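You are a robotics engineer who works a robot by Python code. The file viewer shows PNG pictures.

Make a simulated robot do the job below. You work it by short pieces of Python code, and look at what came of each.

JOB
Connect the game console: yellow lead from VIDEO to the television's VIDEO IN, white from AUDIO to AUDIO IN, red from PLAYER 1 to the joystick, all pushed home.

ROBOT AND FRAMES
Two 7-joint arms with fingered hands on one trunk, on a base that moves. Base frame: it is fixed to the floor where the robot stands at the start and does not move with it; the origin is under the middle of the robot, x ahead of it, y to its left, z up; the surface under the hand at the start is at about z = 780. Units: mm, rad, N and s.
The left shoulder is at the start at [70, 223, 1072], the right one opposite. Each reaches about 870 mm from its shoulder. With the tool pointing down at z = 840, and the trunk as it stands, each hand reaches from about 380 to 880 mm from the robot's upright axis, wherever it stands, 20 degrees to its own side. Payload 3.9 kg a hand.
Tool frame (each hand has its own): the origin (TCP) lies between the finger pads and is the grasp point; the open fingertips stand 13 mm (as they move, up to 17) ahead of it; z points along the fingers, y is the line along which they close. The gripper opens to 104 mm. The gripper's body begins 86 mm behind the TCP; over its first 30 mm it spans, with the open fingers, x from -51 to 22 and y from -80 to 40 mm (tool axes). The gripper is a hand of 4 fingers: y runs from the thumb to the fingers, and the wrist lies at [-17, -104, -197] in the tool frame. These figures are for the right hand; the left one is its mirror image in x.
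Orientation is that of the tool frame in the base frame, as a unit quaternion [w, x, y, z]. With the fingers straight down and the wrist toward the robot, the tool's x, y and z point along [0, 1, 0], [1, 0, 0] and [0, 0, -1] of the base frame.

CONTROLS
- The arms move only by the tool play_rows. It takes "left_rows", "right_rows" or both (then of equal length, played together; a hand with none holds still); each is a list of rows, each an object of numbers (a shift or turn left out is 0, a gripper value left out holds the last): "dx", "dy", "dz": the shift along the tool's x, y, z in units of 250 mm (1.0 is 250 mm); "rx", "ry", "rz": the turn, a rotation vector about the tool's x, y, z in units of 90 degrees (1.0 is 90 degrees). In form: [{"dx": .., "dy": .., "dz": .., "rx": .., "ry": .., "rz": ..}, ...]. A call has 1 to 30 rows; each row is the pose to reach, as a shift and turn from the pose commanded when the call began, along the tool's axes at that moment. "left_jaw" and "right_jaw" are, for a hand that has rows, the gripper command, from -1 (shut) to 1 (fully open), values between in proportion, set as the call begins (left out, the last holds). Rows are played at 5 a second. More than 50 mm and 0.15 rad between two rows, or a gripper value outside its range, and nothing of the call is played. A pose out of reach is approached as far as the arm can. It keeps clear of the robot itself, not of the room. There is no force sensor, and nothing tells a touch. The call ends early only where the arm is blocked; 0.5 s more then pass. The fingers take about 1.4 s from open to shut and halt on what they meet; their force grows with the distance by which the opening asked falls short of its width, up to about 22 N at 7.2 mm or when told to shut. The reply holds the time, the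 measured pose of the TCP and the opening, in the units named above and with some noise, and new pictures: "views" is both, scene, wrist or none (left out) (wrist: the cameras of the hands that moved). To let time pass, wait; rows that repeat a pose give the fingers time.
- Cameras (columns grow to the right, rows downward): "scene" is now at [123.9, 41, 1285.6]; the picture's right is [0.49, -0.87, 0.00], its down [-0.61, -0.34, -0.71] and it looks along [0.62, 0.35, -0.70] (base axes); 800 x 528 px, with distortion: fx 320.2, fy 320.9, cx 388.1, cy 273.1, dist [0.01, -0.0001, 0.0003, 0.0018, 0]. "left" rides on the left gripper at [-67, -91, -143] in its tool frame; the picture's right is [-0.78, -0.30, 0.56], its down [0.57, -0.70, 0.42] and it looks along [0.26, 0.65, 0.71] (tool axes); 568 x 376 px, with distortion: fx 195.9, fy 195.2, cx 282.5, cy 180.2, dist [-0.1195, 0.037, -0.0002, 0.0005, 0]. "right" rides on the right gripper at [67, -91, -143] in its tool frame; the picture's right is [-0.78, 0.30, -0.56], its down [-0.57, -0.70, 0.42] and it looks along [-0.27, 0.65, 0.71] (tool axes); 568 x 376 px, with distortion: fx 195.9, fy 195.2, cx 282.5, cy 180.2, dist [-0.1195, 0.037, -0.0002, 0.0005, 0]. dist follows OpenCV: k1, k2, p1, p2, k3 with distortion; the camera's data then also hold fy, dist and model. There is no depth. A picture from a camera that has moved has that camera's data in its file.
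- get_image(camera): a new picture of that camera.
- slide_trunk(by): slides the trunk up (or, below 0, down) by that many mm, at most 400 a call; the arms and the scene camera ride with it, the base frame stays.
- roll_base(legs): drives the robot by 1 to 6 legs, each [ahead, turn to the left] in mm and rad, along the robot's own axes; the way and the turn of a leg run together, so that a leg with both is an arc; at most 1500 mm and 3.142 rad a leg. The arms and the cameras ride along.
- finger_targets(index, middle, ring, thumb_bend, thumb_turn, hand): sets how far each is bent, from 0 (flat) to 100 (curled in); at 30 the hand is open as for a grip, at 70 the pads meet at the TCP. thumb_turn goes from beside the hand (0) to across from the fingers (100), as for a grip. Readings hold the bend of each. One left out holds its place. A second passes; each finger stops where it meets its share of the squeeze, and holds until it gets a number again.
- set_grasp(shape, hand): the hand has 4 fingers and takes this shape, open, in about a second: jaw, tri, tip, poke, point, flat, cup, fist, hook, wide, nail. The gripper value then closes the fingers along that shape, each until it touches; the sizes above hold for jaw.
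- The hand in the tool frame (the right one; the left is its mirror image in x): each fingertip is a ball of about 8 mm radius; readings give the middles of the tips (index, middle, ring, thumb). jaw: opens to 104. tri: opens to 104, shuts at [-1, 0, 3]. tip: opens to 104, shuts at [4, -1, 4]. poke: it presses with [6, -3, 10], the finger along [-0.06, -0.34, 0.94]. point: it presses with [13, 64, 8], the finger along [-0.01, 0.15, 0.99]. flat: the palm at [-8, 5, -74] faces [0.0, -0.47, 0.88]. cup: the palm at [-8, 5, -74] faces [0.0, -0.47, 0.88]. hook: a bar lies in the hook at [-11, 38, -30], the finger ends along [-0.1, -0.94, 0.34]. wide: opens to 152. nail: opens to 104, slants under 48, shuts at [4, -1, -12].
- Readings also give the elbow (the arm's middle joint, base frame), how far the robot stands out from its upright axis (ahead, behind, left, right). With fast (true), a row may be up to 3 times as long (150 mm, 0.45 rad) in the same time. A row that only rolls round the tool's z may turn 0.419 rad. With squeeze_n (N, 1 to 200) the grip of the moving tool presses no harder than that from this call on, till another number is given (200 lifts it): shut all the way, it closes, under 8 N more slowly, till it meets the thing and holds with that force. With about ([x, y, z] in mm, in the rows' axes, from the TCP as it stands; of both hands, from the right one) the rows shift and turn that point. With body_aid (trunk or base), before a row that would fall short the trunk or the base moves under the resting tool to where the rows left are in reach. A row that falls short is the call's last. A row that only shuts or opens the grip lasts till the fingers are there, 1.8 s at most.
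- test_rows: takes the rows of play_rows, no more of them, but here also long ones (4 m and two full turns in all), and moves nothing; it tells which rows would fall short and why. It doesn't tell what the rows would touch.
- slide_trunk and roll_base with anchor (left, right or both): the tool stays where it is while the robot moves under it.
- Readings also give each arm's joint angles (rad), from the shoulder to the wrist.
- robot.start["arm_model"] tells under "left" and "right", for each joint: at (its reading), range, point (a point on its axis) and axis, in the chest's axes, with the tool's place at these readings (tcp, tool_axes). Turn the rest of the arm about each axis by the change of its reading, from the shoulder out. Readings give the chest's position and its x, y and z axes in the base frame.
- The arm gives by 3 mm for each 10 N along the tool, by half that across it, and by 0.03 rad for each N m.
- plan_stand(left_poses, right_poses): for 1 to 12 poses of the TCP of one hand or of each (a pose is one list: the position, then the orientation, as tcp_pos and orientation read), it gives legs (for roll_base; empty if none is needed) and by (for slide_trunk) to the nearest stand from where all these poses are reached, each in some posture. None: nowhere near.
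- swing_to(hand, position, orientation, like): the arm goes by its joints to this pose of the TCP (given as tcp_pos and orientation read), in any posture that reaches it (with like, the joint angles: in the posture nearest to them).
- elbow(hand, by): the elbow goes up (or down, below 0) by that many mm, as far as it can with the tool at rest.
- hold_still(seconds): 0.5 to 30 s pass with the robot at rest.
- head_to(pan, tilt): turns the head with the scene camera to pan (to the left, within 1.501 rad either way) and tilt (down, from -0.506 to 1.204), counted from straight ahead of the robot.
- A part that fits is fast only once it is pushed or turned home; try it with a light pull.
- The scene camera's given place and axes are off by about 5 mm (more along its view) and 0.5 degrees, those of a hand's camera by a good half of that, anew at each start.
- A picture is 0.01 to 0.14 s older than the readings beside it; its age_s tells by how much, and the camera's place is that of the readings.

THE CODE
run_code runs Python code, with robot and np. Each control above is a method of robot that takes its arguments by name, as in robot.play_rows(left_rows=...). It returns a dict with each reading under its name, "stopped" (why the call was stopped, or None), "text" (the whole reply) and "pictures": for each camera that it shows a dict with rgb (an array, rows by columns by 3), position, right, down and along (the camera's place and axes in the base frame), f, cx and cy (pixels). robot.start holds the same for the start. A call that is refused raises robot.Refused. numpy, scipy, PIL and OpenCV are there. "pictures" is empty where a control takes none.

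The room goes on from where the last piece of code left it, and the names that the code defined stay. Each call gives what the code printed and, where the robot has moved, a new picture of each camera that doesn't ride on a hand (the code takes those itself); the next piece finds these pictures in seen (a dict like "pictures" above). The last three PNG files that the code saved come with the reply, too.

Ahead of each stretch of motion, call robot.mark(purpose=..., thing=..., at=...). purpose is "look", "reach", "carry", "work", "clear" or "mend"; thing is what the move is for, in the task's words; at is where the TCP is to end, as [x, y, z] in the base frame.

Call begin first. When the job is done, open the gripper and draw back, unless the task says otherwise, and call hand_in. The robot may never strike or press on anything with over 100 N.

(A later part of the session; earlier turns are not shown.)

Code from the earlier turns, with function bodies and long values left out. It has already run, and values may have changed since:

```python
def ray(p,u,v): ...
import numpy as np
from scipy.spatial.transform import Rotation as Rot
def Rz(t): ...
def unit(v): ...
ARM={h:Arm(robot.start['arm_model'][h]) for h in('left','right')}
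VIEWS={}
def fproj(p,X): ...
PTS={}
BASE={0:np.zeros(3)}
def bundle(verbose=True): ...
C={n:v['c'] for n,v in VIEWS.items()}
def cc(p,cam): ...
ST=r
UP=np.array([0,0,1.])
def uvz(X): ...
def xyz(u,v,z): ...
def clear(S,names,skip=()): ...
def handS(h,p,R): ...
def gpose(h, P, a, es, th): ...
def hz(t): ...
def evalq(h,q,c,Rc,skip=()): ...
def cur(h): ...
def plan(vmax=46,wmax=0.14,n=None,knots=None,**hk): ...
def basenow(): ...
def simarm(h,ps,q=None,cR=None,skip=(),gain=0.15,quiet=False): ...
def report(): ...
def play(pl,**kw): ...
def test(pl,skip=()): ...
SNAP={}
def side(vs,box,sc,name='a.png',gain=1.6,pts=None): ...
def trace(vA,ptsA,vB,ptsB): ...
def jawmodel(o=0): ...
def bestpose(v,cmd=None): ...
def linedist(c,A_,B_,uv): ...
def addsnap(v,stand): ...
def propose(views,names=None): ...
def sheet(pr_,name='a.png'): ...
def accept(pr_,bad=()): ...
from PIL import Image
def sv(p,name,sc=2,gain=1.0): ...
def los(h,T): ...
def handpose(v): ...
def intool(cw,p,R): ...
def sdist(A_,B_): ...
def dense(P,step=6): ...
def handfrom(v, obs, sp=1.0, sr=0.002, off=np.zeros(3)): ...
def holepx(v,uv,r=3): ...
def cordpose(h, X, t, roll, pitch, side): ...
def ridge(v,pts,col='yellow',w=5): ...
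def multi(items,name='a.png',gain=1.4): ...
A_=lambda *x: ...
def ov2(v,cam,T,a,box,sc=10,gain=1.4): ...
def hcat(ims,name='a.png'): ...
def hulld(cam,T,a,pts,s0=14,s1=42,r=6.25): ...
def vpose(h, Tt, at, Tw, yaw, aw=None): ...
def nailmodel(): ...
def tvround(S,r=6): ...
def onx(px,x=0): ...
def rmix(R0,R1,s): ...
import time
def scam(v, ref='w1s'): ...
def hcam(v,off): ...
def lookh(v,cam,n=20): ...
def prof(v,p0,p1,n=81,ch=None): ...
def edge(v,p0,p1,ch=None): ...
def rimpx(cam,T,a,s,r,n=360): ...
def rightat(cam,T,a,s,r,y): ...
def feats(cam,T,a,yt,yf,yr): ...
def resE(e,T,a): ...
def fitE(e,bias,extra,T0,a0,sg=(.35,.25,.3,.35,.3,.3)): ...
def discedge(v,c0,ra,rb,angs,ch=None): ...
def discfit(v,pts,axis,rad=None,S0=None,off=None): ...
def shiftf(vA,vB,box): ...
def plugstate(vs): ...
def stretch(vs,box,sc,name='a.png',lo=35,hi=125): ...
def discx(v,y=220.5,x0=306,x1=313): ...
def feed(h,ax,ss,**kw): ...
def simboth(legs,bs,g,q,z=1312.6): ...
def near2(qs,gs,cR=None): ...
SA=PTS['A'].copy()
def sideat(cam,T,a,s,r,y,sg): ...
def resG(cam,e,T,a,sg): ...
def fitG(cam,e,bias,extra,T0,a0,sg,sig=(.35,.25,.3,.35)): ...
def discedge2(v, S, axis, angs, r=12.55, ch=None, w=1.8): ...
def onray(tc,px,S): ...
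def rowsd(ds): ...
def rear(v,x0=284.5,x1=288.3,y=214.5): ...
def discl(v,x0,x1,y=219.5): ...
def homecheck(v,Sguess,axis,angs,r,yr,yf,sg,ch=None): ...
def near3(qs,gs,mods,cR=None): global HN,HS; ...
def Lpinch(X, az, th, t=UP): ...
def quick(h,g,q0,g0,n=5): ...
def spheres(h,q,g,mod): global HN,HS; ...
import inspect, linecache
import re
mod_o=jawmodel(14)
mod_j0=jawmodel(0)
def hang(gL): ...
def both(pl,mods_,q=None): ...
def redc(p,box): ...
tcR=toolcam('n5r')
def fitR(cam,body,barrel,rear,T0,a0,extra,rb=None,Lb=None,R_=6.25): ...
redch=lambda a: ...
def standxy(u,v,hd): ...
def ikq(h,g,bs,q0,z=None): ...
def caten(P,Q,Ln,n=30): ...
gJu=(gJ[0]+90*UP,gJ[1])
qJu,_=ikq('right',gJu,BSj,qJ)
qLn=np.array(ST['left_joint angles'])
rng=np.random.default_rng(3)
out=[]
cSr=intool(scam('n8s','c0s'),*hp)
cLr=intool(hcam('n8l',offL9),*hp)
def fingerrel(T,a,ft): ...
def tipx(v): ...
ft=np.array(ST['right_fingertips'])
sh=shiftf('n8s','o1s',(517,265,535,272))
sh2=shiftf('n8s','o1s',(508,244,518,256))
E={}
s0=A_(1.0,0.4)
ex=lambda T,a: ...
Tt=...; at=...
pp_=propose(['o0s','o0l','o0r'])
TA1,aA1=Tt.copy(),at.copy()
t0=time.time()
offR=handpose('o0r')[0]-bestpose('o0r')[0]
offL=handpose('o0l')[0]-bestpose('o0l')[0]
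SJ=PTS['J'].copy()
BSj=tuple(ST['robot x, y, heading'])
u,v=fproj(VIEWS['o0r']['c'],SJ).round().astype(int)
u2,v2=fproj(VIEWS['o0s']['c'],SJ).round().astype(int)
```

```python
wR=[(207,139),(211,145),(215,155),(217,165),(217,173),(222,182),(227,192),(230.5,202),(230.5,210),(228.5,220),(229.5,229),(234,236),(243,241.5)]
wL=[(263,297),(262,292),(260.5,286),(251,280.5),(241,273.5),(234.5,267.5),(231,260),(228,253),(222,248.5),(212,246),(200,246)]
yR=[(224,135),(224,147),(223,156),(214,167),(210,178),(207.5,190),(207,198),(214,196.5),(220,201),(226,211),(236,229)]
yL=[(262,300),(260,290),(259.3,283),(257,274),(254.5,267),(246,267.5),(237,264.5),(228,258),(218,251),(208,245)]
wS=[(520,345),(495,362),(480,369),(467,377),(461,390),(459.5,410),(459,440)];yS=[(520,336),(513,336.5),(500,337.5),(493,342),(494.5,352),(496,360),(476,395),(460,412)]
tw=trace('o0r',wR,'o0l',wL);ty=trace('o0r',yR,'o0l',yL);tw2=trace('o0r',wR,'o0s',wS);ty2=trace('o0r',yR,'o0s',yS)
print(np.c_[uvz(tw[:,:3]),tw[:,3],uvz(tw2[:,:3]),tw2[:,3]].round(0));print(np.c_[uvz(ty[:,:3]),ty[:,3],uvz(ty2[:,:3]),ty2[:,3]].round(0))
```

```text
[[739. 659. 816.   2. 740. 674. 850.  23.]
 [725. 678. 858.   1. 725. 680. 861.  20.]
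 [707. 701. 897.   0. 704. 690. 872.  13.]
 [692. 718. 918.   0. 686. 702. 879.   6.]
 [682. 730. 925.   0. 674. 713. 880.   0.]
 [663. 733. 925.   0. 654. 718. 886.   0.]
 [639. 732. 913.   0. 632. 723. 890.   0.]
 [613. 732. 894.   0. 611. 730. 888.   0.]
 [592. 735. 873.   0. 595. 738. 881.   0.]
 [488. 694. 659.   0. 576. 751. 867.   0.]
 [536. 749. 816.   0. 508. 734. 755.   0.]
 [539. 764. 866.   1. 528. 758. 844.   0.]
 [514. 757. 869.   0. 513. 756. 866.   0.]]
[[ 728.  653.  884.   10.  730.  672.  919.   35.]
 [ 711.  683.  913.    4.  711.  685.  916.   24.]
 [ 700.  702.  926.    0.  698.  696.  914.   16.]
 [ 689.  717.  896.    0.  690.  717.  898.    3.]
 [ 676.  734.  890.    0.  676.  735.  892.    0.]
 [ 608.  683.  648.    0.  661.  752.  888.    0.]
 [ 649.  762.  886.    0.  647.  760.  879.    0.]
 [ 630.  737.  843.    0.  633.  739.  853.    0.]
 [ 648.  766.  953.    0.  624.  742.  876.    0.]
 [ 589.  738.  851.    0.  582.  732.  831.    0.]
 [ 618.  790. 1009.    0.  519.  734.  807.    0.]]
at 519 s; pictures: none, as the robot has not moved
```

```python
cw=dense([SA+45*UP,xyz(742,682,890),xyz(725,688,895),xyz(707,701,897),xyz(690,716,905),xyz(680,727,910),xyz(660,730,912),xyz(637,730,905),xyz(612,732,892),xyz(595,738,880),xyz(576,751,867),xyz(539,764,866),xyz(514,757,867)],5)
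cy=dense([PTS['V']+45*UP,xyz(742,625,890),xyz(728,653,895),xyz(711,683,908),xyz(699,700,912),xyz(689,717,897),xyz(676,734,891),xyz(661,752,888),xyz(648,761,882),xyz(632,738,850),xyz(585,734,835),xyz(519,734,807)],5)
CW=np.c_[np.vstack([cw,cy]),np.full(len(cw)+len(cy),2.)];KN=np.array([np.r_[PTS['knob'],16.5],np.r_[PTS['knob']-30*UP,8]])
HS,HN=jawmodel(-3);c,Rc=basenow();mod_t=(HS,HN)
for yaw in range(250,372,10):
    g=vpose('right',Tt,at,SJ-14*UP,yaw);L_=g[1]@los('right',Tt);S=handS('right',*g);gp=(g[0]+8.4*UP-25*L_,g[1]);Sp=handS('right',*gp)
    So=(jawmodel(12)[0]).copy();So[:,:3]=So[:,:3]@g[1].T+g[0]
    q,e=ikq('right',g,BSj,[1.25,0.75,-2.18,0.82,-1.03,1.59,-0.86])
    print(yaw,'cords',round(sdist(S,CW)),round(sdist(Sp,CW)),round(sdist(So,CW)),'knob',round(sdist(S,KN)),round(sdist(Sp,KN)),round(sdist(So,KN)),clear(S,HN,('joy','knob')),None if q is None else (q.round(2),e['marg'],e['arm']),uvz(L_).round(2))
```

```text
250 cords -7 8 -10 knob 49 47 53 (21.5, 'TV', 'index') (array([ 1.18,  0.87, -2.09,  0.85, -0.82,  1.5 , -0.41]), 0.47, (74.9, 'TV', 'fore')) [-0.67 -0.25 -0.7 ]
260 cords -4 11 -8 knob 50 48 47 (27.0, 'TV', 'index') (array([ 1.21,  0.84, -2.13,  0.86, -0.9 ,  1.51, -0.5 ]), 0.44, (82.8, 'TV', 'fore')) [-0.62 -0.36 -0.7 ]
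270 cords -1 15 -3 knob 44 49 40 (31.5, 'TV', 'index') (array([ 1.25,  0.81, -2.16,  0.89, -0.98,  1.49, -0.59]), 0.41, (91.0, 'TV', 'fore')) [-0.55 -0.46 -0.7 ]
280 cords -2 18 -7 knob 37 42 34 (32.6, 'TV', 'ring') (array([ 1.29,  0.79, -2.19,  0.94, -1.06,  1.47, -0.66]), 0.38, (98.3, 'TV', 'fore')) [-0.46 -0.55 -0.7 ]
290 cords -6 18 -8 knob 30 34 27 (31.1, 'TV', 'ring') (array([ 1.33,  0.77, -2.22,  0.99, -1.15,  1.43, -0.72]), 0.35, (104.0, 'knob', 'fore')) [-0.36 -0.62 -0.7 ]
300 cords -5 19 -5 knob 24 27 20 (30.7, 'TV', 'ring') (array([ 1.36,  0.76, -2.25,  1.06, -1.24,  1.39, -0.78]), 0.32, (99.7, 'knob', 'fore')) [-0.24 -0.67 -0.7 ]
310 cords -1 19 -1 knob 19 21 15 (31.3, 'TV', 'ring') (array([ 1.4 ,  0.75, -2.28,  1.13, -1.33,  1.34, -0.83]), 0.29, (97.6, 'knob', 'fore')) [-0.12 -0.71 -0.7 ]
320 cords 4 20 4 knob 16 15 11 (32.9, 'TV', 'ring') (array([ 1.44,  0.74, -2.31,  1.21, -1.42,  1.29, -0.86]), 0.26, (96.1, 'knob', 'fore')) [ 0.   -0.72 -0.7 ]
330 cords 9 20 11 knob 14 12 9 (35.6, 'TV', 'ring') (array([ 1.48,  0.73, -2.34,  1.29, -1.52,  1.23, -0.89]), 0.23, (94.8, 'knob', 'fore')) [ 0.13 -0.71 -0.7 ]
340 cords 15 20 17 knob 14 11 10 (39.1, 'TV', 'ring') (array([ 1.52,  0.73, -2.37,  1.38, -1.63,  1.18, -0.91]), 0.2, (95.8, 'knob', 'fore')) [ 0.25 -0.67 -0.7 ]
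350 cords 19 20 24 knob 16 13 14 (42.8, 'TV', 'ring') (array([ 1.56,  0.72, -2.4 ,  1.46, -1.75,  1.12, -0.92]), 0.16, (86.1, 'TV', 'fore')) [ 0.36 -0.62 -0.7 ]
360 cords 24 20 30 knob 19 18 18 (43.4, 'TV', 'ring') (array([ 1.59,  0.71, -2.44,  1.54, -1.87,  1.07, -0.92]), 0.13, (72.7, 'TV', 'fore')) [ 0.46 -0.55 -0.7 ]
370 cords 27 19 35 knob 23 24 23 (44.7, 'TV', 'ring') (array([ 1.62,  0.7 , -2.47,  1.62, -2.01,  1.02, -0.9 ]), 0.09, (57.9, 'TV', 'fore')) [ 0.55 -0.46 -0.7 ]
at 519 s; pictures: none, as the robot has not moved
```

```python
cL=hcam('o1l',offL);cS=scam('o1s','o0s');gLn=cur('left')
d1=ray(cL,323.5,207.5);nrm=unit(np.cross(d1,UP))
multi([('o1s',(415,170,455,240),12,None)],'a.png',1.3)
for px in ((431.8,227.0),(433.0,212),(435,195)):
    d=ray(cS,*px);s=((cL['position']-cS['position'])@nrm)/(d@nrm);Xb=cS['position']+s*d;print(uvz(Xb).round(),'rel',uvz(Xb-gLn[0]).round(),'width px',round(12.5*320/(s*d@cS['along']),1))
print('model',uvz(hang(gLn)[0][-1,:3]-gLn[0]).round(),'index dir',uvz(-gLn[1][:,0]).round(2),'z',uvz(gLn[1][:,2]).round(2))
pS_=[(447,160),(458,168),(470,178),(485,188),(503,197),(520,203),(538,209),(551,214),(555.5,219),(553,228),(546,238),(535,248),(527,255)]
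pL_=np.array([(562,476),(548,495),(525,512),(490,524),(450,533),(410,553),(375,585),(352,622),(347,660),(362,692),(390,720),(430,732),(480,722),(520,702),(540,672),(542,635),(538,605)])/2
rs=ridge('o0s',pS_,'red',3);rl=ridge('o0l',pL_,'red',4);tc_=trace('o0l',rl,'o0s',rs);print(np.c_[uvz(tc_[:,:3]),tc_[:,3]].round());print(np.linalg.norm(np.diff(tc_[:,:3],axis=0),axis=1).sum())
```

```text
[ 733. 1008. 1015.] rel [ 171.   92. -291.] width px 5.2
[ 716. 1000. 1073.] rel [ 154.   84. -232.] width px 5.7
[ 710.  997. 1122.] rel [ 148.   81. -183.] width px 6.0
model [  24.   55. -153.] index dir [0.35 0.8  0.48] z [ 0.78  0.04 -0.62]
[[ 568.  899. 1298.    0.]
 [ 566.  889. 1297.    0.]
 [ 559.  879. 1300.    0.]
 [ 548.  869. 1306.    0.]
 [ 534.  860. 1314.    0.]
 [ 523.  848. 1319.    0.]
 [ 517.  831. 1319.    0.]
 [ 517.  813. 1317.    0.]
 [ 523.  797. 1312.    0.]
 [ 536.  784. 1305.    0.]
 [ 553.  772. 1296.    0.]
 [ 574.  762. 1283.    0.]
 [ 602.  760. 1263.    0.]
 [ 622.  769. 1250.    0.]
 [ 626.  787. 1247.    0.]
 [ 653.  770. 1162.    0.]
 [ 602.  826. 1258.    0.]]
490.4432519154742
at 519 s; pictures: a.png
```

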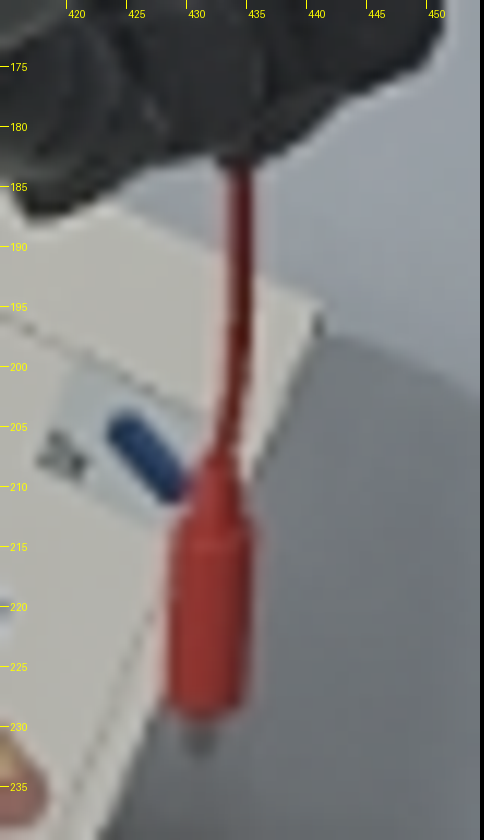

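```python
v='o1s';lookh('o3s','scene',24);v='o3s';cS=scam(v,'o0s')
Eb=[edge(v,(425.5,y),(431,y),redch) for y in (217,221,225)]+[edge(v,(432.5,y),(438,y),redch) for y in (217,221,225)]+[edge(v,(431.4,226),(431.2,231.5),redch)]
print(np.round(Eb,2).tolist())
d=ray(cS,431.6,227.3)
for dep in (500,540,580,620):
    Xb=cS['position']+d*dep/(d@cS['along']);Tb=Xb-14*UP
    print(dep,uvz(Xb-gLn[0]).round(),'chord to relief',round(np.linalg.norm(Xb+39*UP-gLn[0])),'hull',hulld(cS,Tb,-UP,Eb).round(2),'rear px',fproj(cS,Xb+28*UP).round(1),'L px',fproj(cL,Xb).round(),fproj(cL,Xb+110*UP).round())
```

```text
[[428.58, 217.0], [428.34, 221.0], [428.24, 225.0], [435.37, 217.0], [435.15, 221.0], [434.9, 225.0], [431.29, 229.16]]
500 [  -6.  -13. -118.] chord to relief 80 hull [ 0.27  0.   -0.4  -1.88 -1.48 -1.13 -0.76] rear px [433.6 212.9] L px [260. 218.] [271. 228.]
540 [  21.    3. -144.] chord to relief 107 hull [ 0.58  0.31 -0.1  -1.57 -1.17 -0.82 -0.56] rear px [433.5 214. ] L px [277. 216.] [295. 223.]
580 [  48.   19. -171.] chord to relief 141 hull [ 0.85  0.57  0.16 -1.3  -0.91 -0.56 -0.39] rear px [433.3 215. ] L px [292. 214.] [314. 219.]
620 [  74.   34. -197.] chord to relief 178 hull [ 1.08  0.8   0.38 -1.07 -0.68 -0.34 -0.25] rear px [433.2 215.8] L px [303. 212.] [327. 216.]
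at 519 s; pictures: none, as the robot has not moved
```

```python
from scipy.optimize import minimize
def rod(P0,d0,P1,d1,Ln,X0=None,Lg=110.,n=26):
    # clamped elastic cord with weight: leaves P0 along d0, leaves P1 along d1
    h=Ln/n
    if X0 is None:
        s=np.linspace(0,1,n+1)[:,None];k=Ln*0.45;X0=(1-s)**3*P0+3*s*(1-s)**2*(P0+k*d0)+3*s*s*(1-s)*(P1+k*d1)+s**3*P1
    A0,A1=np.array([P0,P0+h*d0]),np.array([P1+h*d1,P1])
    def f(x):
        X=np.vstack([A0,x.reshape(-1,3),A1]);e=np.diff(X,axis=0);l=np.linalg.norm(e,axis=1);b=np.diff(e,axis=0)
        E_=0.5*(b**2).sum()/h**3+X[:,2].sum()*h/Lg**3+0.5*0.05*((l-h)**2).sum()
        g=np.zeros_like(X);gb=b/h**3;g[2:]+=gb;g[1:-1]-=2*gb;g[:-2]+=gb;g[:,2]+=h/Lg**3;ge=0.05*((l-h)/l)[:,None]*e;g[1:]+=ge;g[:-1]-=ge
        return E_*1e3,g[2:-2].ravel()*1e3
    s=minimize(f,X0[2:-2].ravel(),jac=True,method='L-BFGS-B',options=dict(maxiter=1500,maxfun=3000,ftol=1e-12));return np.vstack([A0,s.x.reshape(-1,3),A1])
gRn=cur('right');dL_t=gLn[1].T@unit(xyz(0.05,-1,-0.05));eL_t=gLn[1].T@(xyz(567,903,1299)-gLn[0])
for Lg in (70,100,140):
    X=rod(gLn[0]+gLn[1]@eL_t,gLn[1]@dL_t,gRn[0]+gRn[1]@(Tt-53*at),-gRn[1]@at,385,None,Lg);print(Lg,[round(np.linalg.norm(X-p,axis=1).min()) for p in tc_[:15,:3]],uvz(X[::4]).round().tolist())
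```

```text
70 [4, 2, 11, 24, 42, 56, 67, 75, 79, 80, 84, 90, 90, 77, 79] [[567.0, 903.0, 1299.0], [559.0, 855.0, 1272.0], [539.0, 829.0, 1222.0], [525.0, 795.0, 1177.0], [546.0, 746.0, 1157.0], [598.0, 731.0, 1172.0], [643.0, 764.0, 1168.0]]
100 [4, 2, 10, 22, 36, 45, 48, 45, 35, 19, 3, 23, 53, 60, 69] [[567.0, 903.0, 1299.0], [562.0, 844.0, 1297.0], [552.0, 786.0, 1295.0], [562.0, 730.0, 1283.0], [601.0, 702.0, 1251.0], [636.0, 725.0, 1212.0], [647.0, 766.0, 1170.0]]
140 [4, 2, 10, 22, 36, 46, 51, 50, 44, 35, 29, 35, 53, 52, 64] [[567.0, 903.0, 1299.0], [567.0, 844.0, 1304.0], [569.0, 786.0, 1316.0], [589.0, 733.0, 1309.0], [624.0, 711.0, 1269.0], [644.0, 732.0, 1219.0], [647.0, 766.0, 1171.0]]
at 519 s; pictures: none, as the robot has not moved
```

```python
eB_t=gLn[1].T@unit(hz(np.radians(24))*0.97+0.15*UP)
def hangB(gL):
    p,R=gL;i=R@eB_t;ih=unit(i*[1,1,0]);el=np.arcsin(i[2]);Bx=p+ih*(50+30*el);zb=-(178-40*el)
    cB=dense([p,p+25*i,Bx+UP*(-25+25*el),Bx+UP*(zb-8)],5);return np.c_[cB,np.where(np.arange(len(cB))>len(cB)-10,7,2)],Bx+UP*(zb-14)
gJ=vpose('right',Tt,at,SJ-14*UP,272);qJ,eJ=ikq('right',gJ,BSj,[1.25,0.81,-2.16,0.89,-0.98,1.49,-0.59]);SRJ=spheres('right',qJ,gJ,mod_t)
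gJu=(gJ[0]+90*UP,gJ[1]);qJu,_=ikq('right',gJu,BSj,qJ);SRJ=np.vstack([SRJ,spheres('right',qJu,gJu,mod_t)])
qLn=np.array(ST['left_joint angles']);rng=np.random.default_rng(4);t0=time.time();out=[]
while time.time()-t0<50:
    X=xyz(rng.uniform(420,560),rng.uniform(800,960),rng.uniform(1040,1170));az=rng.uniform(0,70);roll=rng.uniform(-45,-5);pitch=rng.uniform(25,50)
    gL=cordpose('left',X,hz(np.radians(az)),roll,pitch,-1);ch=np.linalg.norm(X+gL[1]@(eL_t+25*dL_t)-SJ-65*UP)
    if ch>305: continue
    q,ok=quick('left',gL,qLn,gLn,4)
    if not ok or q[5]<0.5: continue
    HS,HN=mod_j0;e=evalq('left',q,c,Rc);hl=clear(handS('left',*gL),HN)[0]
    if e['marg']<0.2 or e['self']<45 or hl<35 or e['arm'][0]<35: continue
    SL=spheres('left',q,gL,mod_j0);cB,TB_=hangB(gL);j=min(sdist(SL,SRJ),sdist(cB,SRJ)+10)
    if j<35 or TB_[2]<850: continue
    for es in (-30,-12,5,20):
        g=gpose('right',TB_+30*UP,-UP,hz(np.radians(es)),np.radians(57));q2,ok2=quick('right',g,qJu,gJu,3)
        if not ok2: continue
        SR=spheres('right',q2,g,mod_o);e2=evalq('right',q2,c,Rc);hc=min(clear(handS('right',*g),HN)[0],e2['arm'][0]);lr=sdist(SL,SR)
        out.append((round(min(lr,hc,j,e2['marg']*200,e['marg']*250)),uvz(X).round().tolist(),round(az),round(roll),round(pitch),es,'LR',round(lr),'J',round(j),'ch',round(ch),hc,e['marg'],e['self'],e2['marg'],gL,SR,TB_))
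print(len(out))
for x in sorted(out,key=lambda x:-x[0])[:20]:
    gL=x[-3];X=rod(gL[0]+gL[1]@eL_t,gL[1]@dL_t,SJ+39*UP,UP,385,None,100);Cs=np.c_[X,np.full(len(X),2.)]
    print(x[:-3],'B',uvz(x[-1]).round(),'cord-R',round(sdist(Cs,x[-2])),'cord-env',clear(Cs,np.array(['c']*len(Cs)),('joy',))[:2])
```

```text
Traceback (most recent call last):
  File "code426", line 6, in <module>
    gJ=vpose('right',Tt,at,SJ-14*UP,272);qJ,eJ=ikq('right',gJ,BSj,[1.25,0.81,-2.16,0.89,-0.98,1.49,-0.59]);SRJ=spheres('right',qJ,gJ,mod_t)
                                               ~~~^^^^^^^^^^^^^^^^^^^^^^^^^^^^^^^^^^^^^^^^^^^^^^^^^^^^^^^^
  File "code410", line 7, in ikq
    c_,R_=chestT(bs,z or zc);q,ok=ARM[h].ik(R_.T@(g[0]-c_),R_.T@g[1],np.array(q0,float),60)
          ~~~~~~^^^^^^^^^^^^
  File "code17", line 4, in chestT
    R=Rz(base[2]);return np.array([base[0],base[1],zc],float),R
TypeError: rod() missing 3 required positional arguments: 'P1', 'd1', and 'Ln'
at 519 s; pictures: none, as the robot has not moved
```

```python
import ast
cordrod=rod
ks_=sorted([k for k in linecache.cache if k.startswith('code')],key=lambda s:int(s[4:]) if s[4:].isdigit() else -1);defs={}
for k in ks_:
    src=''.join(linecache.cache[k][2])
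    try: tr=ast.parse(src)
    except Exception: continue
    for nd in tr.body:
        if isinstance(nd,ast.FunctionDef): defs.setdefault(nd.name,[]).append((k,ast.get_source_segment(src,nd)))
print([k for k,_ in defs['rod']]);exec(defs['rod'][-2][1]);print(defs['rod'][-2][1])
print('not callable now:',[n for n in defs if not callable(globals().get(n))])
print('redefined in this stretch:',[n for n,l in defs.items() if len(l)>1 and int(l[-1][0][4:])>383 and int(l[0][0][4:])<=383])
print(Rz(0.5).round(3))
```

```text
['code425']
Traceback (most recent call last):
  File "code427", line 11, in <module>
    print([k for k,_ in defs['rod']]);exec(defs['rod'][-2][1]);print(defs['rod'][-2][1])
                                           ~~~~~~~~~~~^^^^
IndexError: list index out of range
at 519 s; pictures: none, as the robot has not moved
```

```python
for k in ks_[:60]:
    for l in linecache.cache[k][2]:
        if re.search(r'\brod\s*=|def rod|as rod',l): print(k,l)
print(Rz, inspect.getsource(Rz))
names={}
for k in ks_:
    try: tr=ast.parse(''.join(linecache.cache[k][2]))
    except Exception: continue
    for nd in tr.body:
        if isinstance(nd,ast.Assign) and isinstance(nd.value,ast.Lambda):
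            for t in nd.targets:
                if isinstance(t,ast.Name): names.setdefault(t.id,[]).append(k)
print({n:l[:1] for n,l in names.items()})
print('not callable now:',[n for n in list(defs)+list(names) if not callable(globals().get(n))])
print('redefined:',[n for n,l in defs.items() if int(l[-1][0][4:])>383 and (int(l[0][0][4:])<=383 or n in names)])
```

```text
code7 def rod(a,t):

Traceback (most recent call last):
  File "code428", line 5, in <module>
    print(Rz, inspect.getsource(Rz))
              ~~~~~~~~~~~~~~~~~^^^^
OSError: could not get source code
at 519 s; pictures: none, as the robot has not moved
```

```python
src=linecache.cache['code7'][2];i=[j for j,l in enumerate(src) if l.startswith('def rod')][0];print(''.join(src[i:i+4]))
def rod(a,t):
    Kx=np.array([[0,-a[2],a[1]],[a[2],0,-a[0]],[-a[1],a[0],0]],float);return np.eye(3)+np.sin(t)*Kx+(1-np.cos(t))*Kx@Kx
print(Rz(0.5).round(3));c,Rc=basenow()
for h in('left','right'): print(c+Rc@ARM[h].fk(np.array(ST[h+'_joint angles']))[0]-cur(h)[0])
alldefs={}
for k in ks_:
    for l in linecache.cache[k][2]:
        m=re.match(r'def (\w+)\(',l) or re.match(r'(\w+)\s*=\s*lambda',l)
        if m: alldefs.setdefault(m.group(1),[]).append(int(k[4:]))
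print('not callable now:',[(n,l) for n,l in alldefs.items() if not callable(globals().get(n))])
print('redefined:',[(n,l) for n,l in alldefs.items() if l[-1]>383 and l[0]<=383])
```

```text
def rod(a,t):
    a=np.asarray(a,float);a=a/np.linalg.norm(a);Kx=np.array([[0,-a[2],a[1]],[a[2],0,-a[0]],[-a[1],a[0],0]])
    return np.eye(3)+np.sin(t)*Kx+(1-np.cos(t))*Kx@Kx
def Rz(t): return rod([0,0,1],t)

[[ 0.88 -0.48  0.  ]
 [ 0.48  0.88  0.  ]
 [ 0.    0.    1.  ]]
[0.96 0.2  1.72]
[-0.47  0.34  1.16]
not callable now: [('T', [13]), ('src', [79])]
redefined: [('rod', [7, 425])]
at 519 s; pictures: none, as the robot has not moved
```

```python
exec(''.join(src[i:i+3]))
gJ=vpose('right',Tt,at,SJ-14*UP,272);qJ,eJ=ikq('right',gJ,BSj,[1.25,0.81,-2.16,0.89,-0.98,1.49,-0.59]);SRJ=spheres('right',qJ,gJ,mod_t)
gJu=(gJ[0]+90*UP,gJ[1]);qJu,_=ikq('right',gJu,BSj,qJ);SRJ=np.vstack([SRJ,spheres('right',qJu,gJu,mod_t)])
qLn=np.array(ST['left_joint angles']);rng=np.random.default_rng(4);t0=time.time();out=[]
while time.time()-t0<50:
    X=xyz(rng.uniform(420,560),rng.uniform(800,960),rng.uniform(1040,1170));az=rng.uniform(0,70);roll=rng.uniform(-45,-5);pitch=rng.uniform(25,50)
    gL=cordpose('left',X,hz(np.radians(az)),roll,pitch,-1);ch=np.linalg.norm(X+gL[1]@(eL_t+25*dL_t)-SJ-65*UP)
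    if ch>305: continue
    q,ok=quick('left',gL,qLn,gLn,4)
    if not ok or q[5]<0.5: continue
    HS,HN=mod_j0;e=evalq('left',q,c,Rc);hl=clear(handS('left',*gL),HN)[0]
    if e['marg']<0.2 or e['self']<45 or hl<35 or e['arm'][0]<35: continue
    SL=spheres('left',q,gL,mod_j0);cB,TB_=hangB(gL);j=min(sdist(SL,SRJ),sdist(cB,SRJ)+10)
    if j<35 or TB_[2]<850: continue
    for es in (-30,-12,5,20):
        g=gpose('right',TB_+30*UP,-UP,hz(np.radians(es)),np.radians(57));q2,ok2=quick('right',g,qJu,gJu,3)
        if not ok2: continue
        SR=spheres('right',q2,g,mod_o);e2=evalq('right',q2,c,Rc);hc=min(clear(handS('right',*g),HN)[0],e2['arm'][0]);lr=sdist(SL,SR)
        out.append((round(min(lr,hc,j,e2['marg']*200,e['marg']*250)),uvz(X).round().tolist(),round(az),round(roll),round(pitch),es,'LR',round(lr),'J',round(j),'ch',round(ch),hc,e['marg'],e['self'],e2['marg'],gL,SR,TB_))
print(len(out))
for x in sorted(out,key=lambda x:-x[0])[:20]:
    gL=x[-3];X=cordrod(gL[0]+gL[1]@eL_t,gL[1]@dL_t,SJ+39*UP,UP,385,None,100);Cs=np.c_[X,np.full(len(X),2.)]
    print(x[:-3],'B',uvz(x[-1]).round(),'cord-R',round(sdist(Cs,x[-2])),'cord-env',clear(Cs,np.array(['c']*len(Cs)),('joy',))[:2])
```

```text
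1467
(70, [465.0, 920.0, 1099.0], 20, -22, 27, -12, 'LR', 70, 'J', 140, 'ch', 298, 84.8, 0.52, 144.5, 0.4) B [512. 918. 906.] cord-R 67 cord-env (57.3, 'knob')
(69, [430.0, 854.0, 1066.0], 32, -21, 35, 5, 'LR', 69, 'J', 127, 'ch', 280, 86.5, 0.35, 58.1, 0.46) B [478. 866. 878.] cord-R 72 cord-env (19.2, 'TV')
(69, [516.0, 858.0, 1132.0], 25, -22, 26, -12, 'LR', 69, 'J', 73, 'ch', 279, 77.1, 0.4, 117.7, 0.38) B [562. 860. 938.] cord-R 51 cord-env (20.1, 'TV')
(69, [432.0, 883.0, 1067.0], 25, -28, 27, -12, 'LR', 69, 'J', 167, 'ch', 293, 87.9, 0.51, 120.8, 0.54) B [479. 886. 875.] cord-R 60 cord-env (44.9, 'TV')
(69, [487.0, 878.0, 1120.0], 8, -25, 37, -12, 'LR', 69, 'J', 99, 'ch', 290, 83.9, 0.55, 129.5, 0.42) B [538. 869. 934.] cord-R 39 cord-env (49.3, 'TV')
(69, [436.0, 909.0, 1052.0], 10, -25, 42, -12, 'LR', 69, 'J', 163, 'ch', 285, 79.6, 0.37, 113.6, 0.5) B [489. 903. 868.] cord-R 62 cord-env (57.4, 'knob')
(69, [436.0, 843.0, 1082.0], 34, -23, 33, 5, 'LR', 69, 'J', 116, 'ch', 286, 82.1, 0.35, 60.2, 0.46) B [483. 855. 893.] cord-R 68 cord-env (13.7, 'TV')
(69, [478.0, 877.0, 1128.0], 5, -14, 34, -12, 'LR', 69, 'J', 109, 'ch', 301, 87.9, 0.52, 108.3, 0.45) B [524. 865. 937.] cord-R 24 cord-env (57.4, 'knob')
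(69, [423.0, 947.0, 1047.0], 27, -28, 31, -12, 'LR', 69, 'J', 190, 'ch', 303, 90.6, 0.49, 155.7, 0.41) B [472. 952. 858.] cord-R 72 cord-env (55.9, 'knob')
(69, [427.0, 911.0, 1072.0], 28, -23, 37, 5, 'LR', 69, 'J', 175, 'ch', 297, 90.8, 0.45, 103.4, 0.35) B [476. 920. 885.] cord-R 74 cord-env (57.4, 'knob')
(69, [511.0, 918.0, 1128.0], 1, -27, 28, -30, 'LR', 69, 'J', 92, 'ch', 301, 81.5, 0.7, 149.2, 0.49) B [556. 902. 937.] cord-R 38 cord-env (56.7, 'knob')
(68, [447.0, 874.0, 1087.0], 12, -36, 49, -12, 'LR', 68, 'J', 136, 'ch', 289, 90.5, 0.31, 91.6, 0.49) B [504. 876. 909.] cord-R 58 cord-env (36.2, 'TV')
(68, [455.0, 927.0, 1080.0], 19, -22, 38, -12, 'LR', 68, 'J', 149, 'ch', 290, 82.9, 0.5, 133.2, 0.4) B [505. 928. 894.] cord-R 71 cord-env (57.3, 'knob')
(68, [471.0, 854.0, 1085.0], 18, -21, 38, 5, 'LR', 68, 'J', 118, 'ch', 266, 68.6, 0.48, 80.4, 0.41) B [522. 855. 898.] cord-R 63 cord-env (11.3, 'TV')
(68, [452.0, 927.0, 1081.0], 30, -23, 30, -12, 'LR', 68, 'J', 157, 'ch', 292, 86.2, 0.47, 143.9, 0.4) B [499. 935. 890.] cord-R 71 cord-env (57.6, 'knob')
(68, [501.0, 893.0, 1141.0], 21, -26, 35, -12, 'LR', 69, 'J', 94, 'ch', 298, 94.3, 0.52, 135.4, 0.34) B [551. 895. 953.] cord-R 62 cord-env (51.6, 'TV')
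(68, [486.0, 845.0, 1114.0], 24, -31, 34, -12, 'LR', 68, 'J', 96, 'ch', 280, 72.8, 0.52, 106.8, 0.45) B [537. 850. 927.] cord-R 50 cord-env (12.3, 'TV')
(68, [423.0, 855.0, 1091.0], 32, -33, 41, 5, 'LR', 68, 'J', 163, 'ch', 301, 97.8, 0.37, 53.4, 0.43) B [474. 871. 909.] cord-R 66 cord-env (32.0, 'TV')
(68, [494.0, 857.0, 1142.0], 6, -10, 26, -12, 'LR', 69, 'J', 81, 'ch', 303, 68.0, 0.42, 108.2, 0.44) B [537. 845. 946.] cord-R 11 cord-env (56.1, 'TV')
(68, [440.0, 928.0, 1058.0], 19, -28, 42, -12, 'LR', 68, 'J', 163, 'ch', 287, 80.6, 0.42, 127.6, 0.43) B [493. 931. 875.] cord-R 70 cord-env (57.7, 'knob')
at 519 s; pictures: none, as the robot has not moved
```

```python
gLP=cordpose('left',xyz(478,905,1095),hz(np.radians(22)),-25,33,-1);Tr=Tt-5.6*at
aG=unit(at+A_(-0.02,0,0.007));gI=vpose('right',Tr,aG,SJ-offR,272);LOS=gI[1]@los('right',Tr);g1=(gI[0]-20*LOS+9*UP,gI[1]);p0,R0=cur('right');pL,RL=cur('left')
print(uvz(g1[0]).round(),np.degrees(Rot.from_matrix(R0.T@g1[1]).magnitude()))
ksR=[(xyz(662,803,1040),rmix(R0,g1[1],0.4)),(g1[0]+xyz(4,8,75),rmix(R0,g1[1],0.88)),g1]
ksL=[(pL*0.68+gLP[0]*0.32,rmix(RL,gLP[1],0.35)),(pL*0.27+gLP[0]*0.73,rmix(RL,gLP[1],0.75)),gLP]
pl=plan(left=ksL,right=ksR,vmax=22,wmax=0.06,knots=dict(left=[0,0.32,0.7,1],right=[0,0.32,0.7,1]));HS,HN=mod_t;ok=test(pl);w,q1=both(pl,dict(left=mod_j0,right=mod_t));print(w)
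q=np.array(ST['right_joint angles']);wb=[]
for a,b in zip(pl['left'],pl['right']):
    q=simarm('right',[b],q,quiet=True);S=spheres('right',q,b,mod_t);wb.append((round(sdist(hangB(a)[0],S)),round(sdist(CW,S)),round(np.linalg.norm(a[0]-b[0]))))
print(wb)
if ok and min(w)>35 and min(x[0] for x in wb)>25 and min(x[1] for x in wb)>8:
    robot.mark(purpose='carry',thing='red lead to the joystick',at=[float(x) for x in g1[0].round()])
    r=play(pl);report();print(ST['right_fingertips'],ST['left_fingertips'])
    lookh('p0r','right',24);lookh('p0s','scene',16);lookh('p0l','left',12)
    multi([('p0r',(222,197,300,245),16,fproj(hcam('p0r',offR),SJ[None]))],'a.png',1.4);sv(SNAP['p0l']['p'],'b.png',2,1.2);multi([('p0s',(430,290,530,380),10,None)],'c.png',1.4)
```

```text
[666. 808. 870.] 18.790672880631156
left 16 rows hand (177.3, 'TV', 'ring', 15) arm (258.2, 'TV', 'fore', 15) marg (0.35, 6, 0) self 113.8 q [ 1.61  0.55 -1.41  1.89 -2.04  1.46 -0.13] elbow [  48. 1067. 1363.]
right 16 rows hand (40.2, 'knob', 'thumb', 15) arm (106.4, 'card2', 'fore', 15) marg (0.27, 6, 0) self 177.5 q [ 1.26  0.87 -2.01  0.94 -1.13  1.57 -0.55] elbow [ 569.  716. 1279.]
['every row is in reach']
[70, 72, 77, 82, 90, 99, 109, 116, 123, 129, 134, 138, 141, 143, 144, 145]
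[(76, 194, 243), (73, 184, 245), (69, 168, 249), (67, 151, 254), (68, 134, 258), (72, 119, 263), (78, 105, 268), (86, 93, 273), (95, 82, 278), (102, 70, 283), (106, 57, 290), (111, 43, 297), (114, 32, 303), (116, 23, 307), (117, 17, 310), (118, 14, 312)]
left err [-0.48  0.81 -0.07] mrad [ 4.3  -2.4   0.44]
right err [-2.57  1.32  1.19] mrad [1.1  1.07 0.17]
["left joints allow a turn about the tool's z of: [1.222, -3.84]", "right joints allow a turn about the tool's z of: [3.84, -2.269]"]
left [ 405.2  940.7 1097.7] w 0.1 q [ 1.62  0.55 -1.41  1.89 -2.04  1.45 -0.14] elbow [46.9, 1067.1, 1366.1] arm (259.1, 'TV', 'fore') hand (178.2, 'TV', 'ring')
right [599.3 858.6 871. ] w 2.3 q [ 1.25  0.88 -1.99  0.95 -1.15  1.58 -0.54] elbow [570.1, 712.6, 1277.6] arm (107.8, 'card2', 'fore') hand (37.4, 'knob', 'thumb')
t 522.4 chest [80.8, 613.6, 1313.8] [80.0, 612.7, 1.057]
[[6.6, 7.5, 3.4], [-11.3, 10.0, 3.2], [-29.9, 1.5, 0.4], [-0.8, -11.5, 3.3]] [[-7.3, 2.8, 3.6], [11.4, 3.8, 5.1], [29.6, 0.7, -0.3], [1.2, -6.2, 3.9]]
at 523 s; pictures: scene, a.png, b.png, c.png
```

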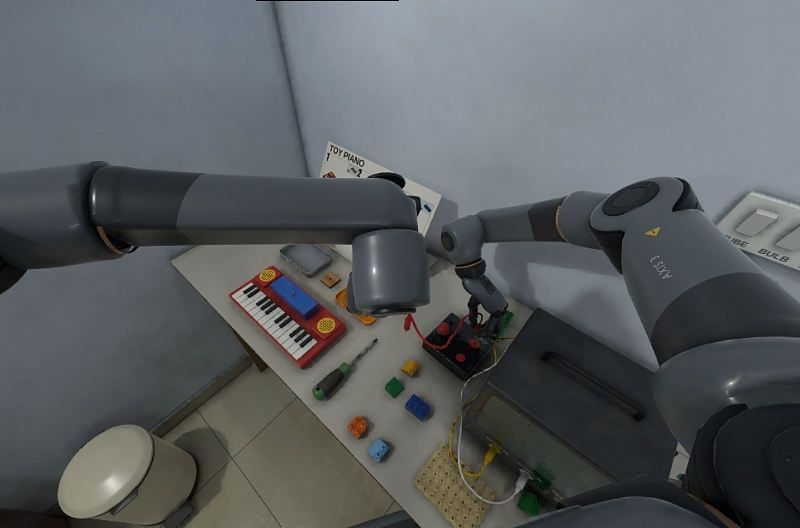

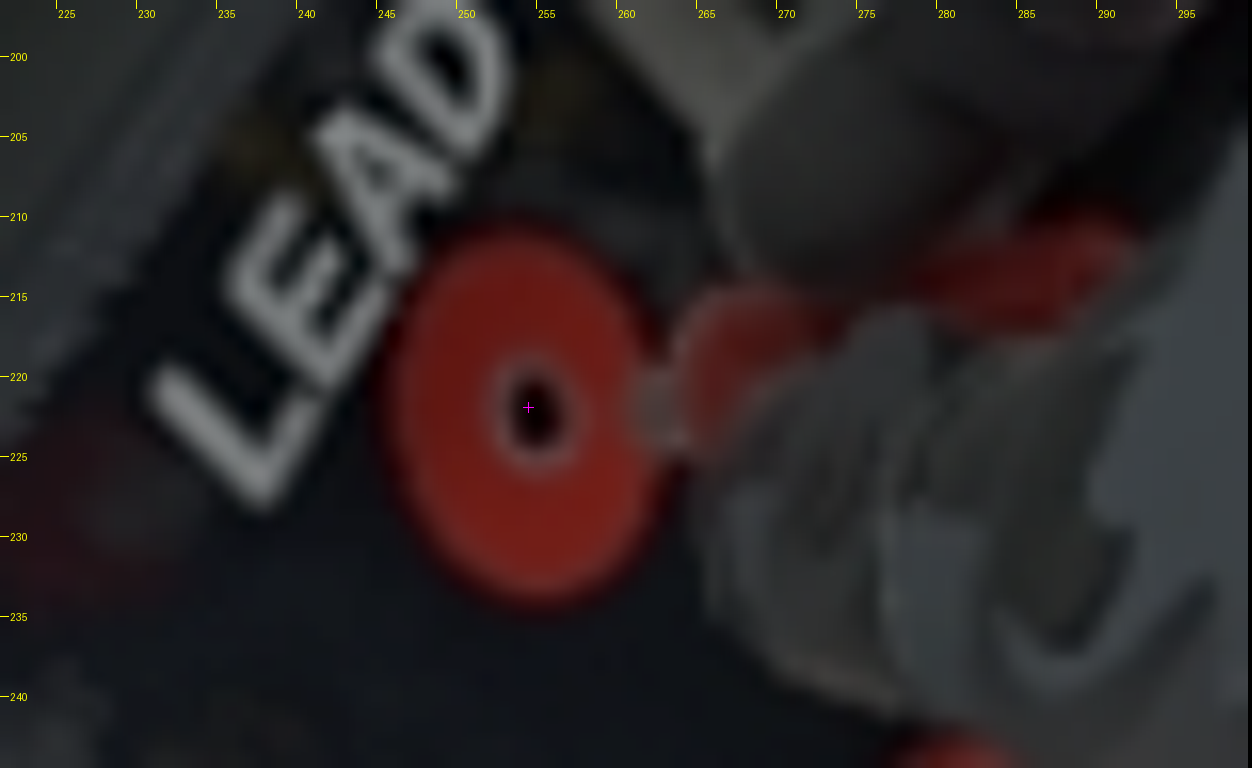

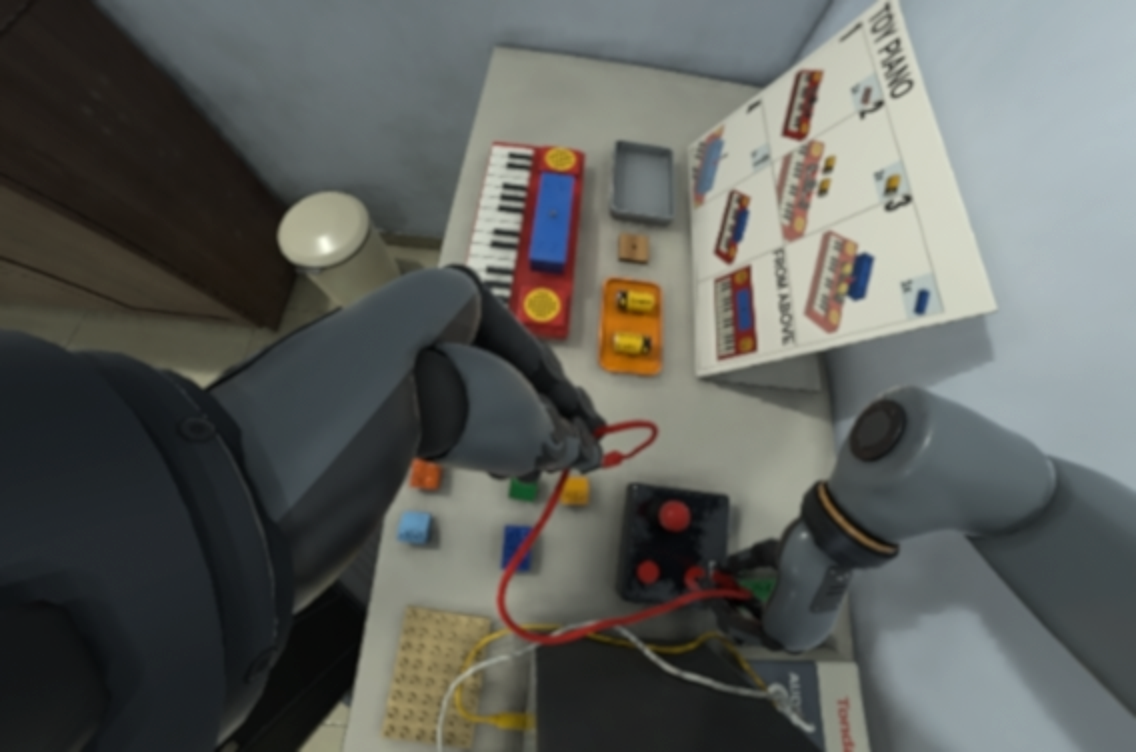

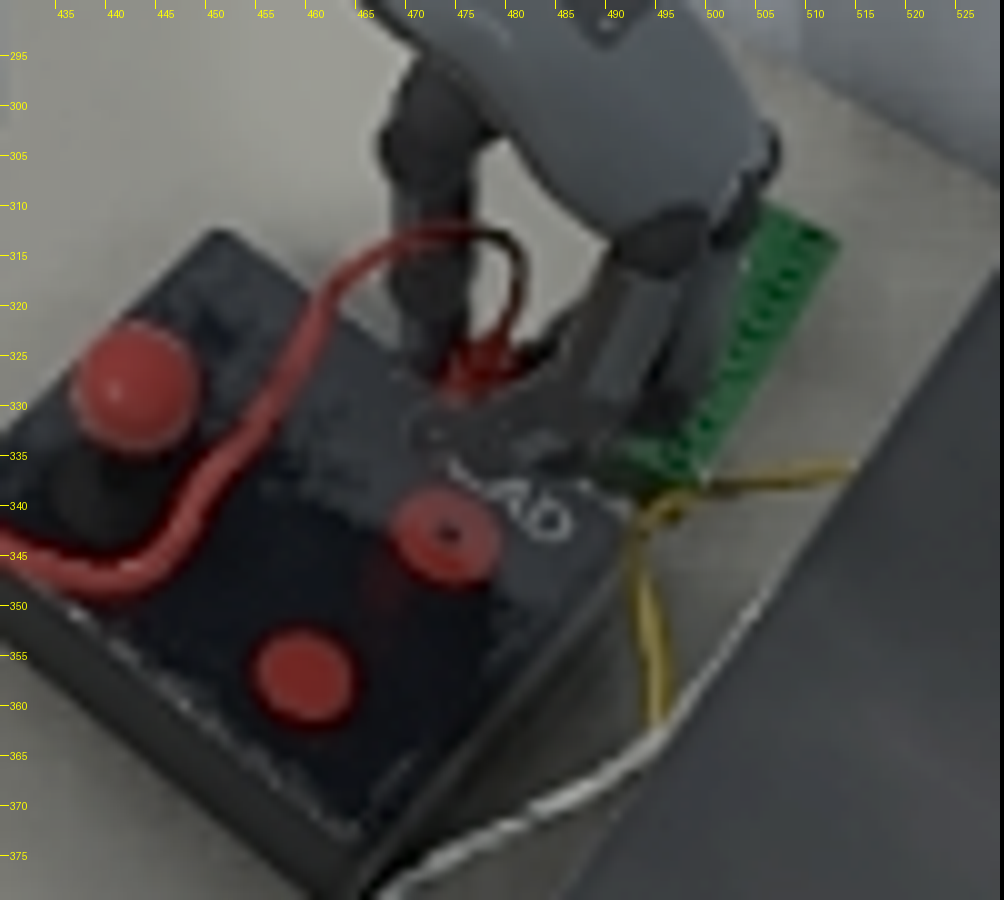

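```python
v='p0r';grn=lambda a:a[...,1]
E={}
E['tip']=edge(v,(258.7,222.2),(262.3,222.2),grn);E['btop']=edge(v,(262.6,216.5),(262.6,221),grn);E['bbot']=edge(v,(262.6,222.5),(262.6,227.5),grn)
E['front']=edge(v,(262.8,221.5),(266.5,221.5),redch);E['frontb']=edge(v,(262.5,216.7),(266,218),grn);E['top266']=edge(v,(268,211.5),(268,217),redch)
E['top282']=edge(v,(282,210),(282,215),redch);E['top286']=edge(v,(288.5,207.5),(288.5,213),redch)
for k in E: print(k,E[k].round(2))
hpx=holepx(v,(255,222.3),3);print('hole',hpx)
hp=handfrom(v,[(SJ,hpx,0.3)],off=offR);print('socket in tool',hp[1].T@(SJ-hp[0]))
Sg=onray(tcR,hpx,hp[1].T@(SJ-hp[0]));ed=discedge2(v,Sg,-UP,np.r_[np.arange(40,325,10)],12.55,redch);discfit(v,ed,-UP,None,SJ,offR);Sd=discfit(v,ed,-UP,12.55,SJ,offR)
side(['o2r','p0r'],(254,205,296,232),20,'b.png',1.5,pts=[None,np.array(list(E.values()))]);multi([(v,(240,207,270,238),26,ed)],'a.png',1.3)
```

```text
tip [259.05 222.2 ]
btop [262.6  219.39]
bbot [262.6 225.1]
front [264.06 221.5 ]
frontb [263.61 217.11]
top266 [268.   214.61]
top282 [282.   211.85]
top286 [288.5  210.43]
hole [254.97 222.33]
handfrom [ 0.5 -0.1 -0.2] [-0.  -0.1  0. ] res [-0.1 -0.1]
socket in tool [ 2.37  8.   52.45]
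p0r centre [ 2.5   7.87 52.56] readings [ 2.92  8.16 52.55] r 12.74 rms 0.12 px [254.74 222.35]
p0r centre [ 3.44  6.4  49.67] readings [ 2.92  8.16 52.55] r 12.55 rms 0.11 px [254.74 222.35]
at 523 s; pictures: b.png, a.png
```

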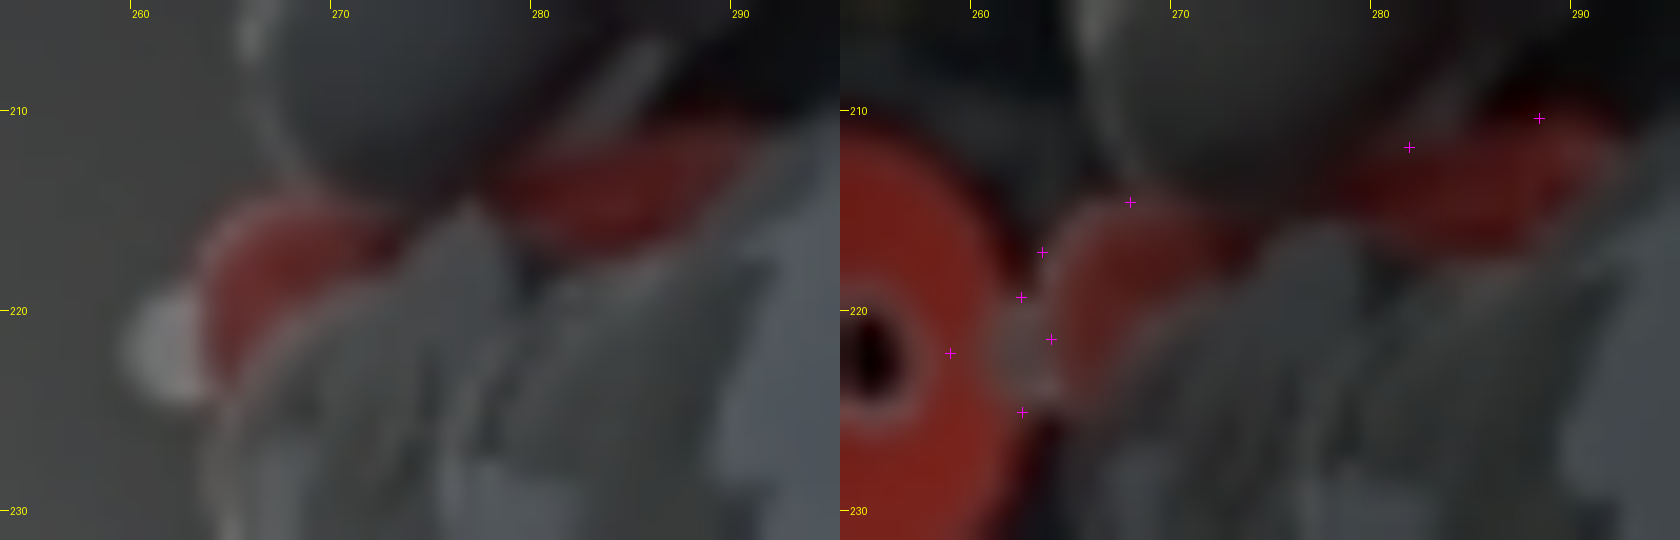

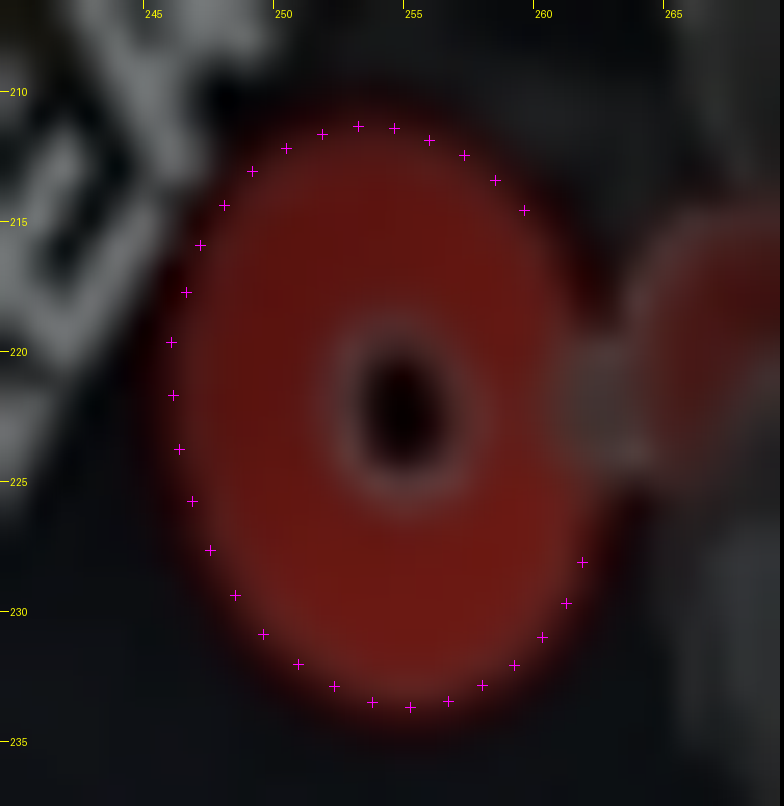

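```python
E['tip']=edge(v,(259.3,222.2),(262.5,222.2),redch);print(E['tip'],prof(v,(257,222.2),(266,222.2),ch=redch)[1][::8].round())
P29=TA1-29*aA1
ex=lambda T,a:np.r_[(T-29*a-P29)/0.5,(a-aA1)/0.05]
Tt,at=fitR(tcR,[E[k] for k in('front','frontb','top266','top282','top286')],[E['tip'],E['btop'],E['bbot']],[],TA1,aA1,ex,rb=2.7,Lb=8.4)
ft=np.array(ST['right_fingertips']);fingerrel(Tt,at,ft)
cS=scam('p0s','o0s');cL=hcam('p0l',offL);print('socket residual scene',holepx('p0s',fproj(cS,SJ),2)-fproj(cS,SJ))
cSr=intool(cS,*hp);cLr=intool(cL,*hp);u,w_=fproj(cLr,Tt-30*at).round().astype(int)
hcat([ov2('p0s',cSr,Tt,at,(464,315,490,350),20,1.6),ov2('p0l',cLr,Tt,at,(u-20,w_-17,u+18,w_+18),20,1.6)]);Image.fromarray(ov2('p0r',tcR,Tt,at,(248,205,298,236),22,1.3)).save('b.png')
print(fproj(cSr,ft).round(1),fproj(cLr,ft).round(1),fproj(cL,SJ))
```

```text
[260.79 222.2 ] [28. 45. 55. 51. 37. 21. 12. 14. 23. 31. 32.]
[ 4.72 -0.17 32.83] [ 0.27 -0.01  0.96] th 74.5 rb 2.7 Lb 8.4 res [-1.6  3.6  0.4 -0.5 -0.3 -1.5  0.   1.6  0.3  0.1  0.1 -1.   0.4  0.3  0.   0. ] sd [ 0.4  0.4  0.5  1.   0.9  3.  10. ]
index s 27.9 n -9.7 m 7.4 d 12.1
mid s 32.9 n 7.5 m 9.8 d 12.4
ring s 40.5 n 24.7 m 1.2 d 24.7
thumb s 29.8 n -2.6 m -11.7 d 11.9
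socket residual scene [0.73 0.29]
[[481.  327.1]
 [478.9 331.3]
 [472.6 332.4]
 [472.4 324.3]] [[365.  293.5]
 [358.3 295.5]
 [351.8 291.7]
 [361.9 283.7]] [347.31 289.6 ]
at 523 s; pictures: a.png, b.png
```

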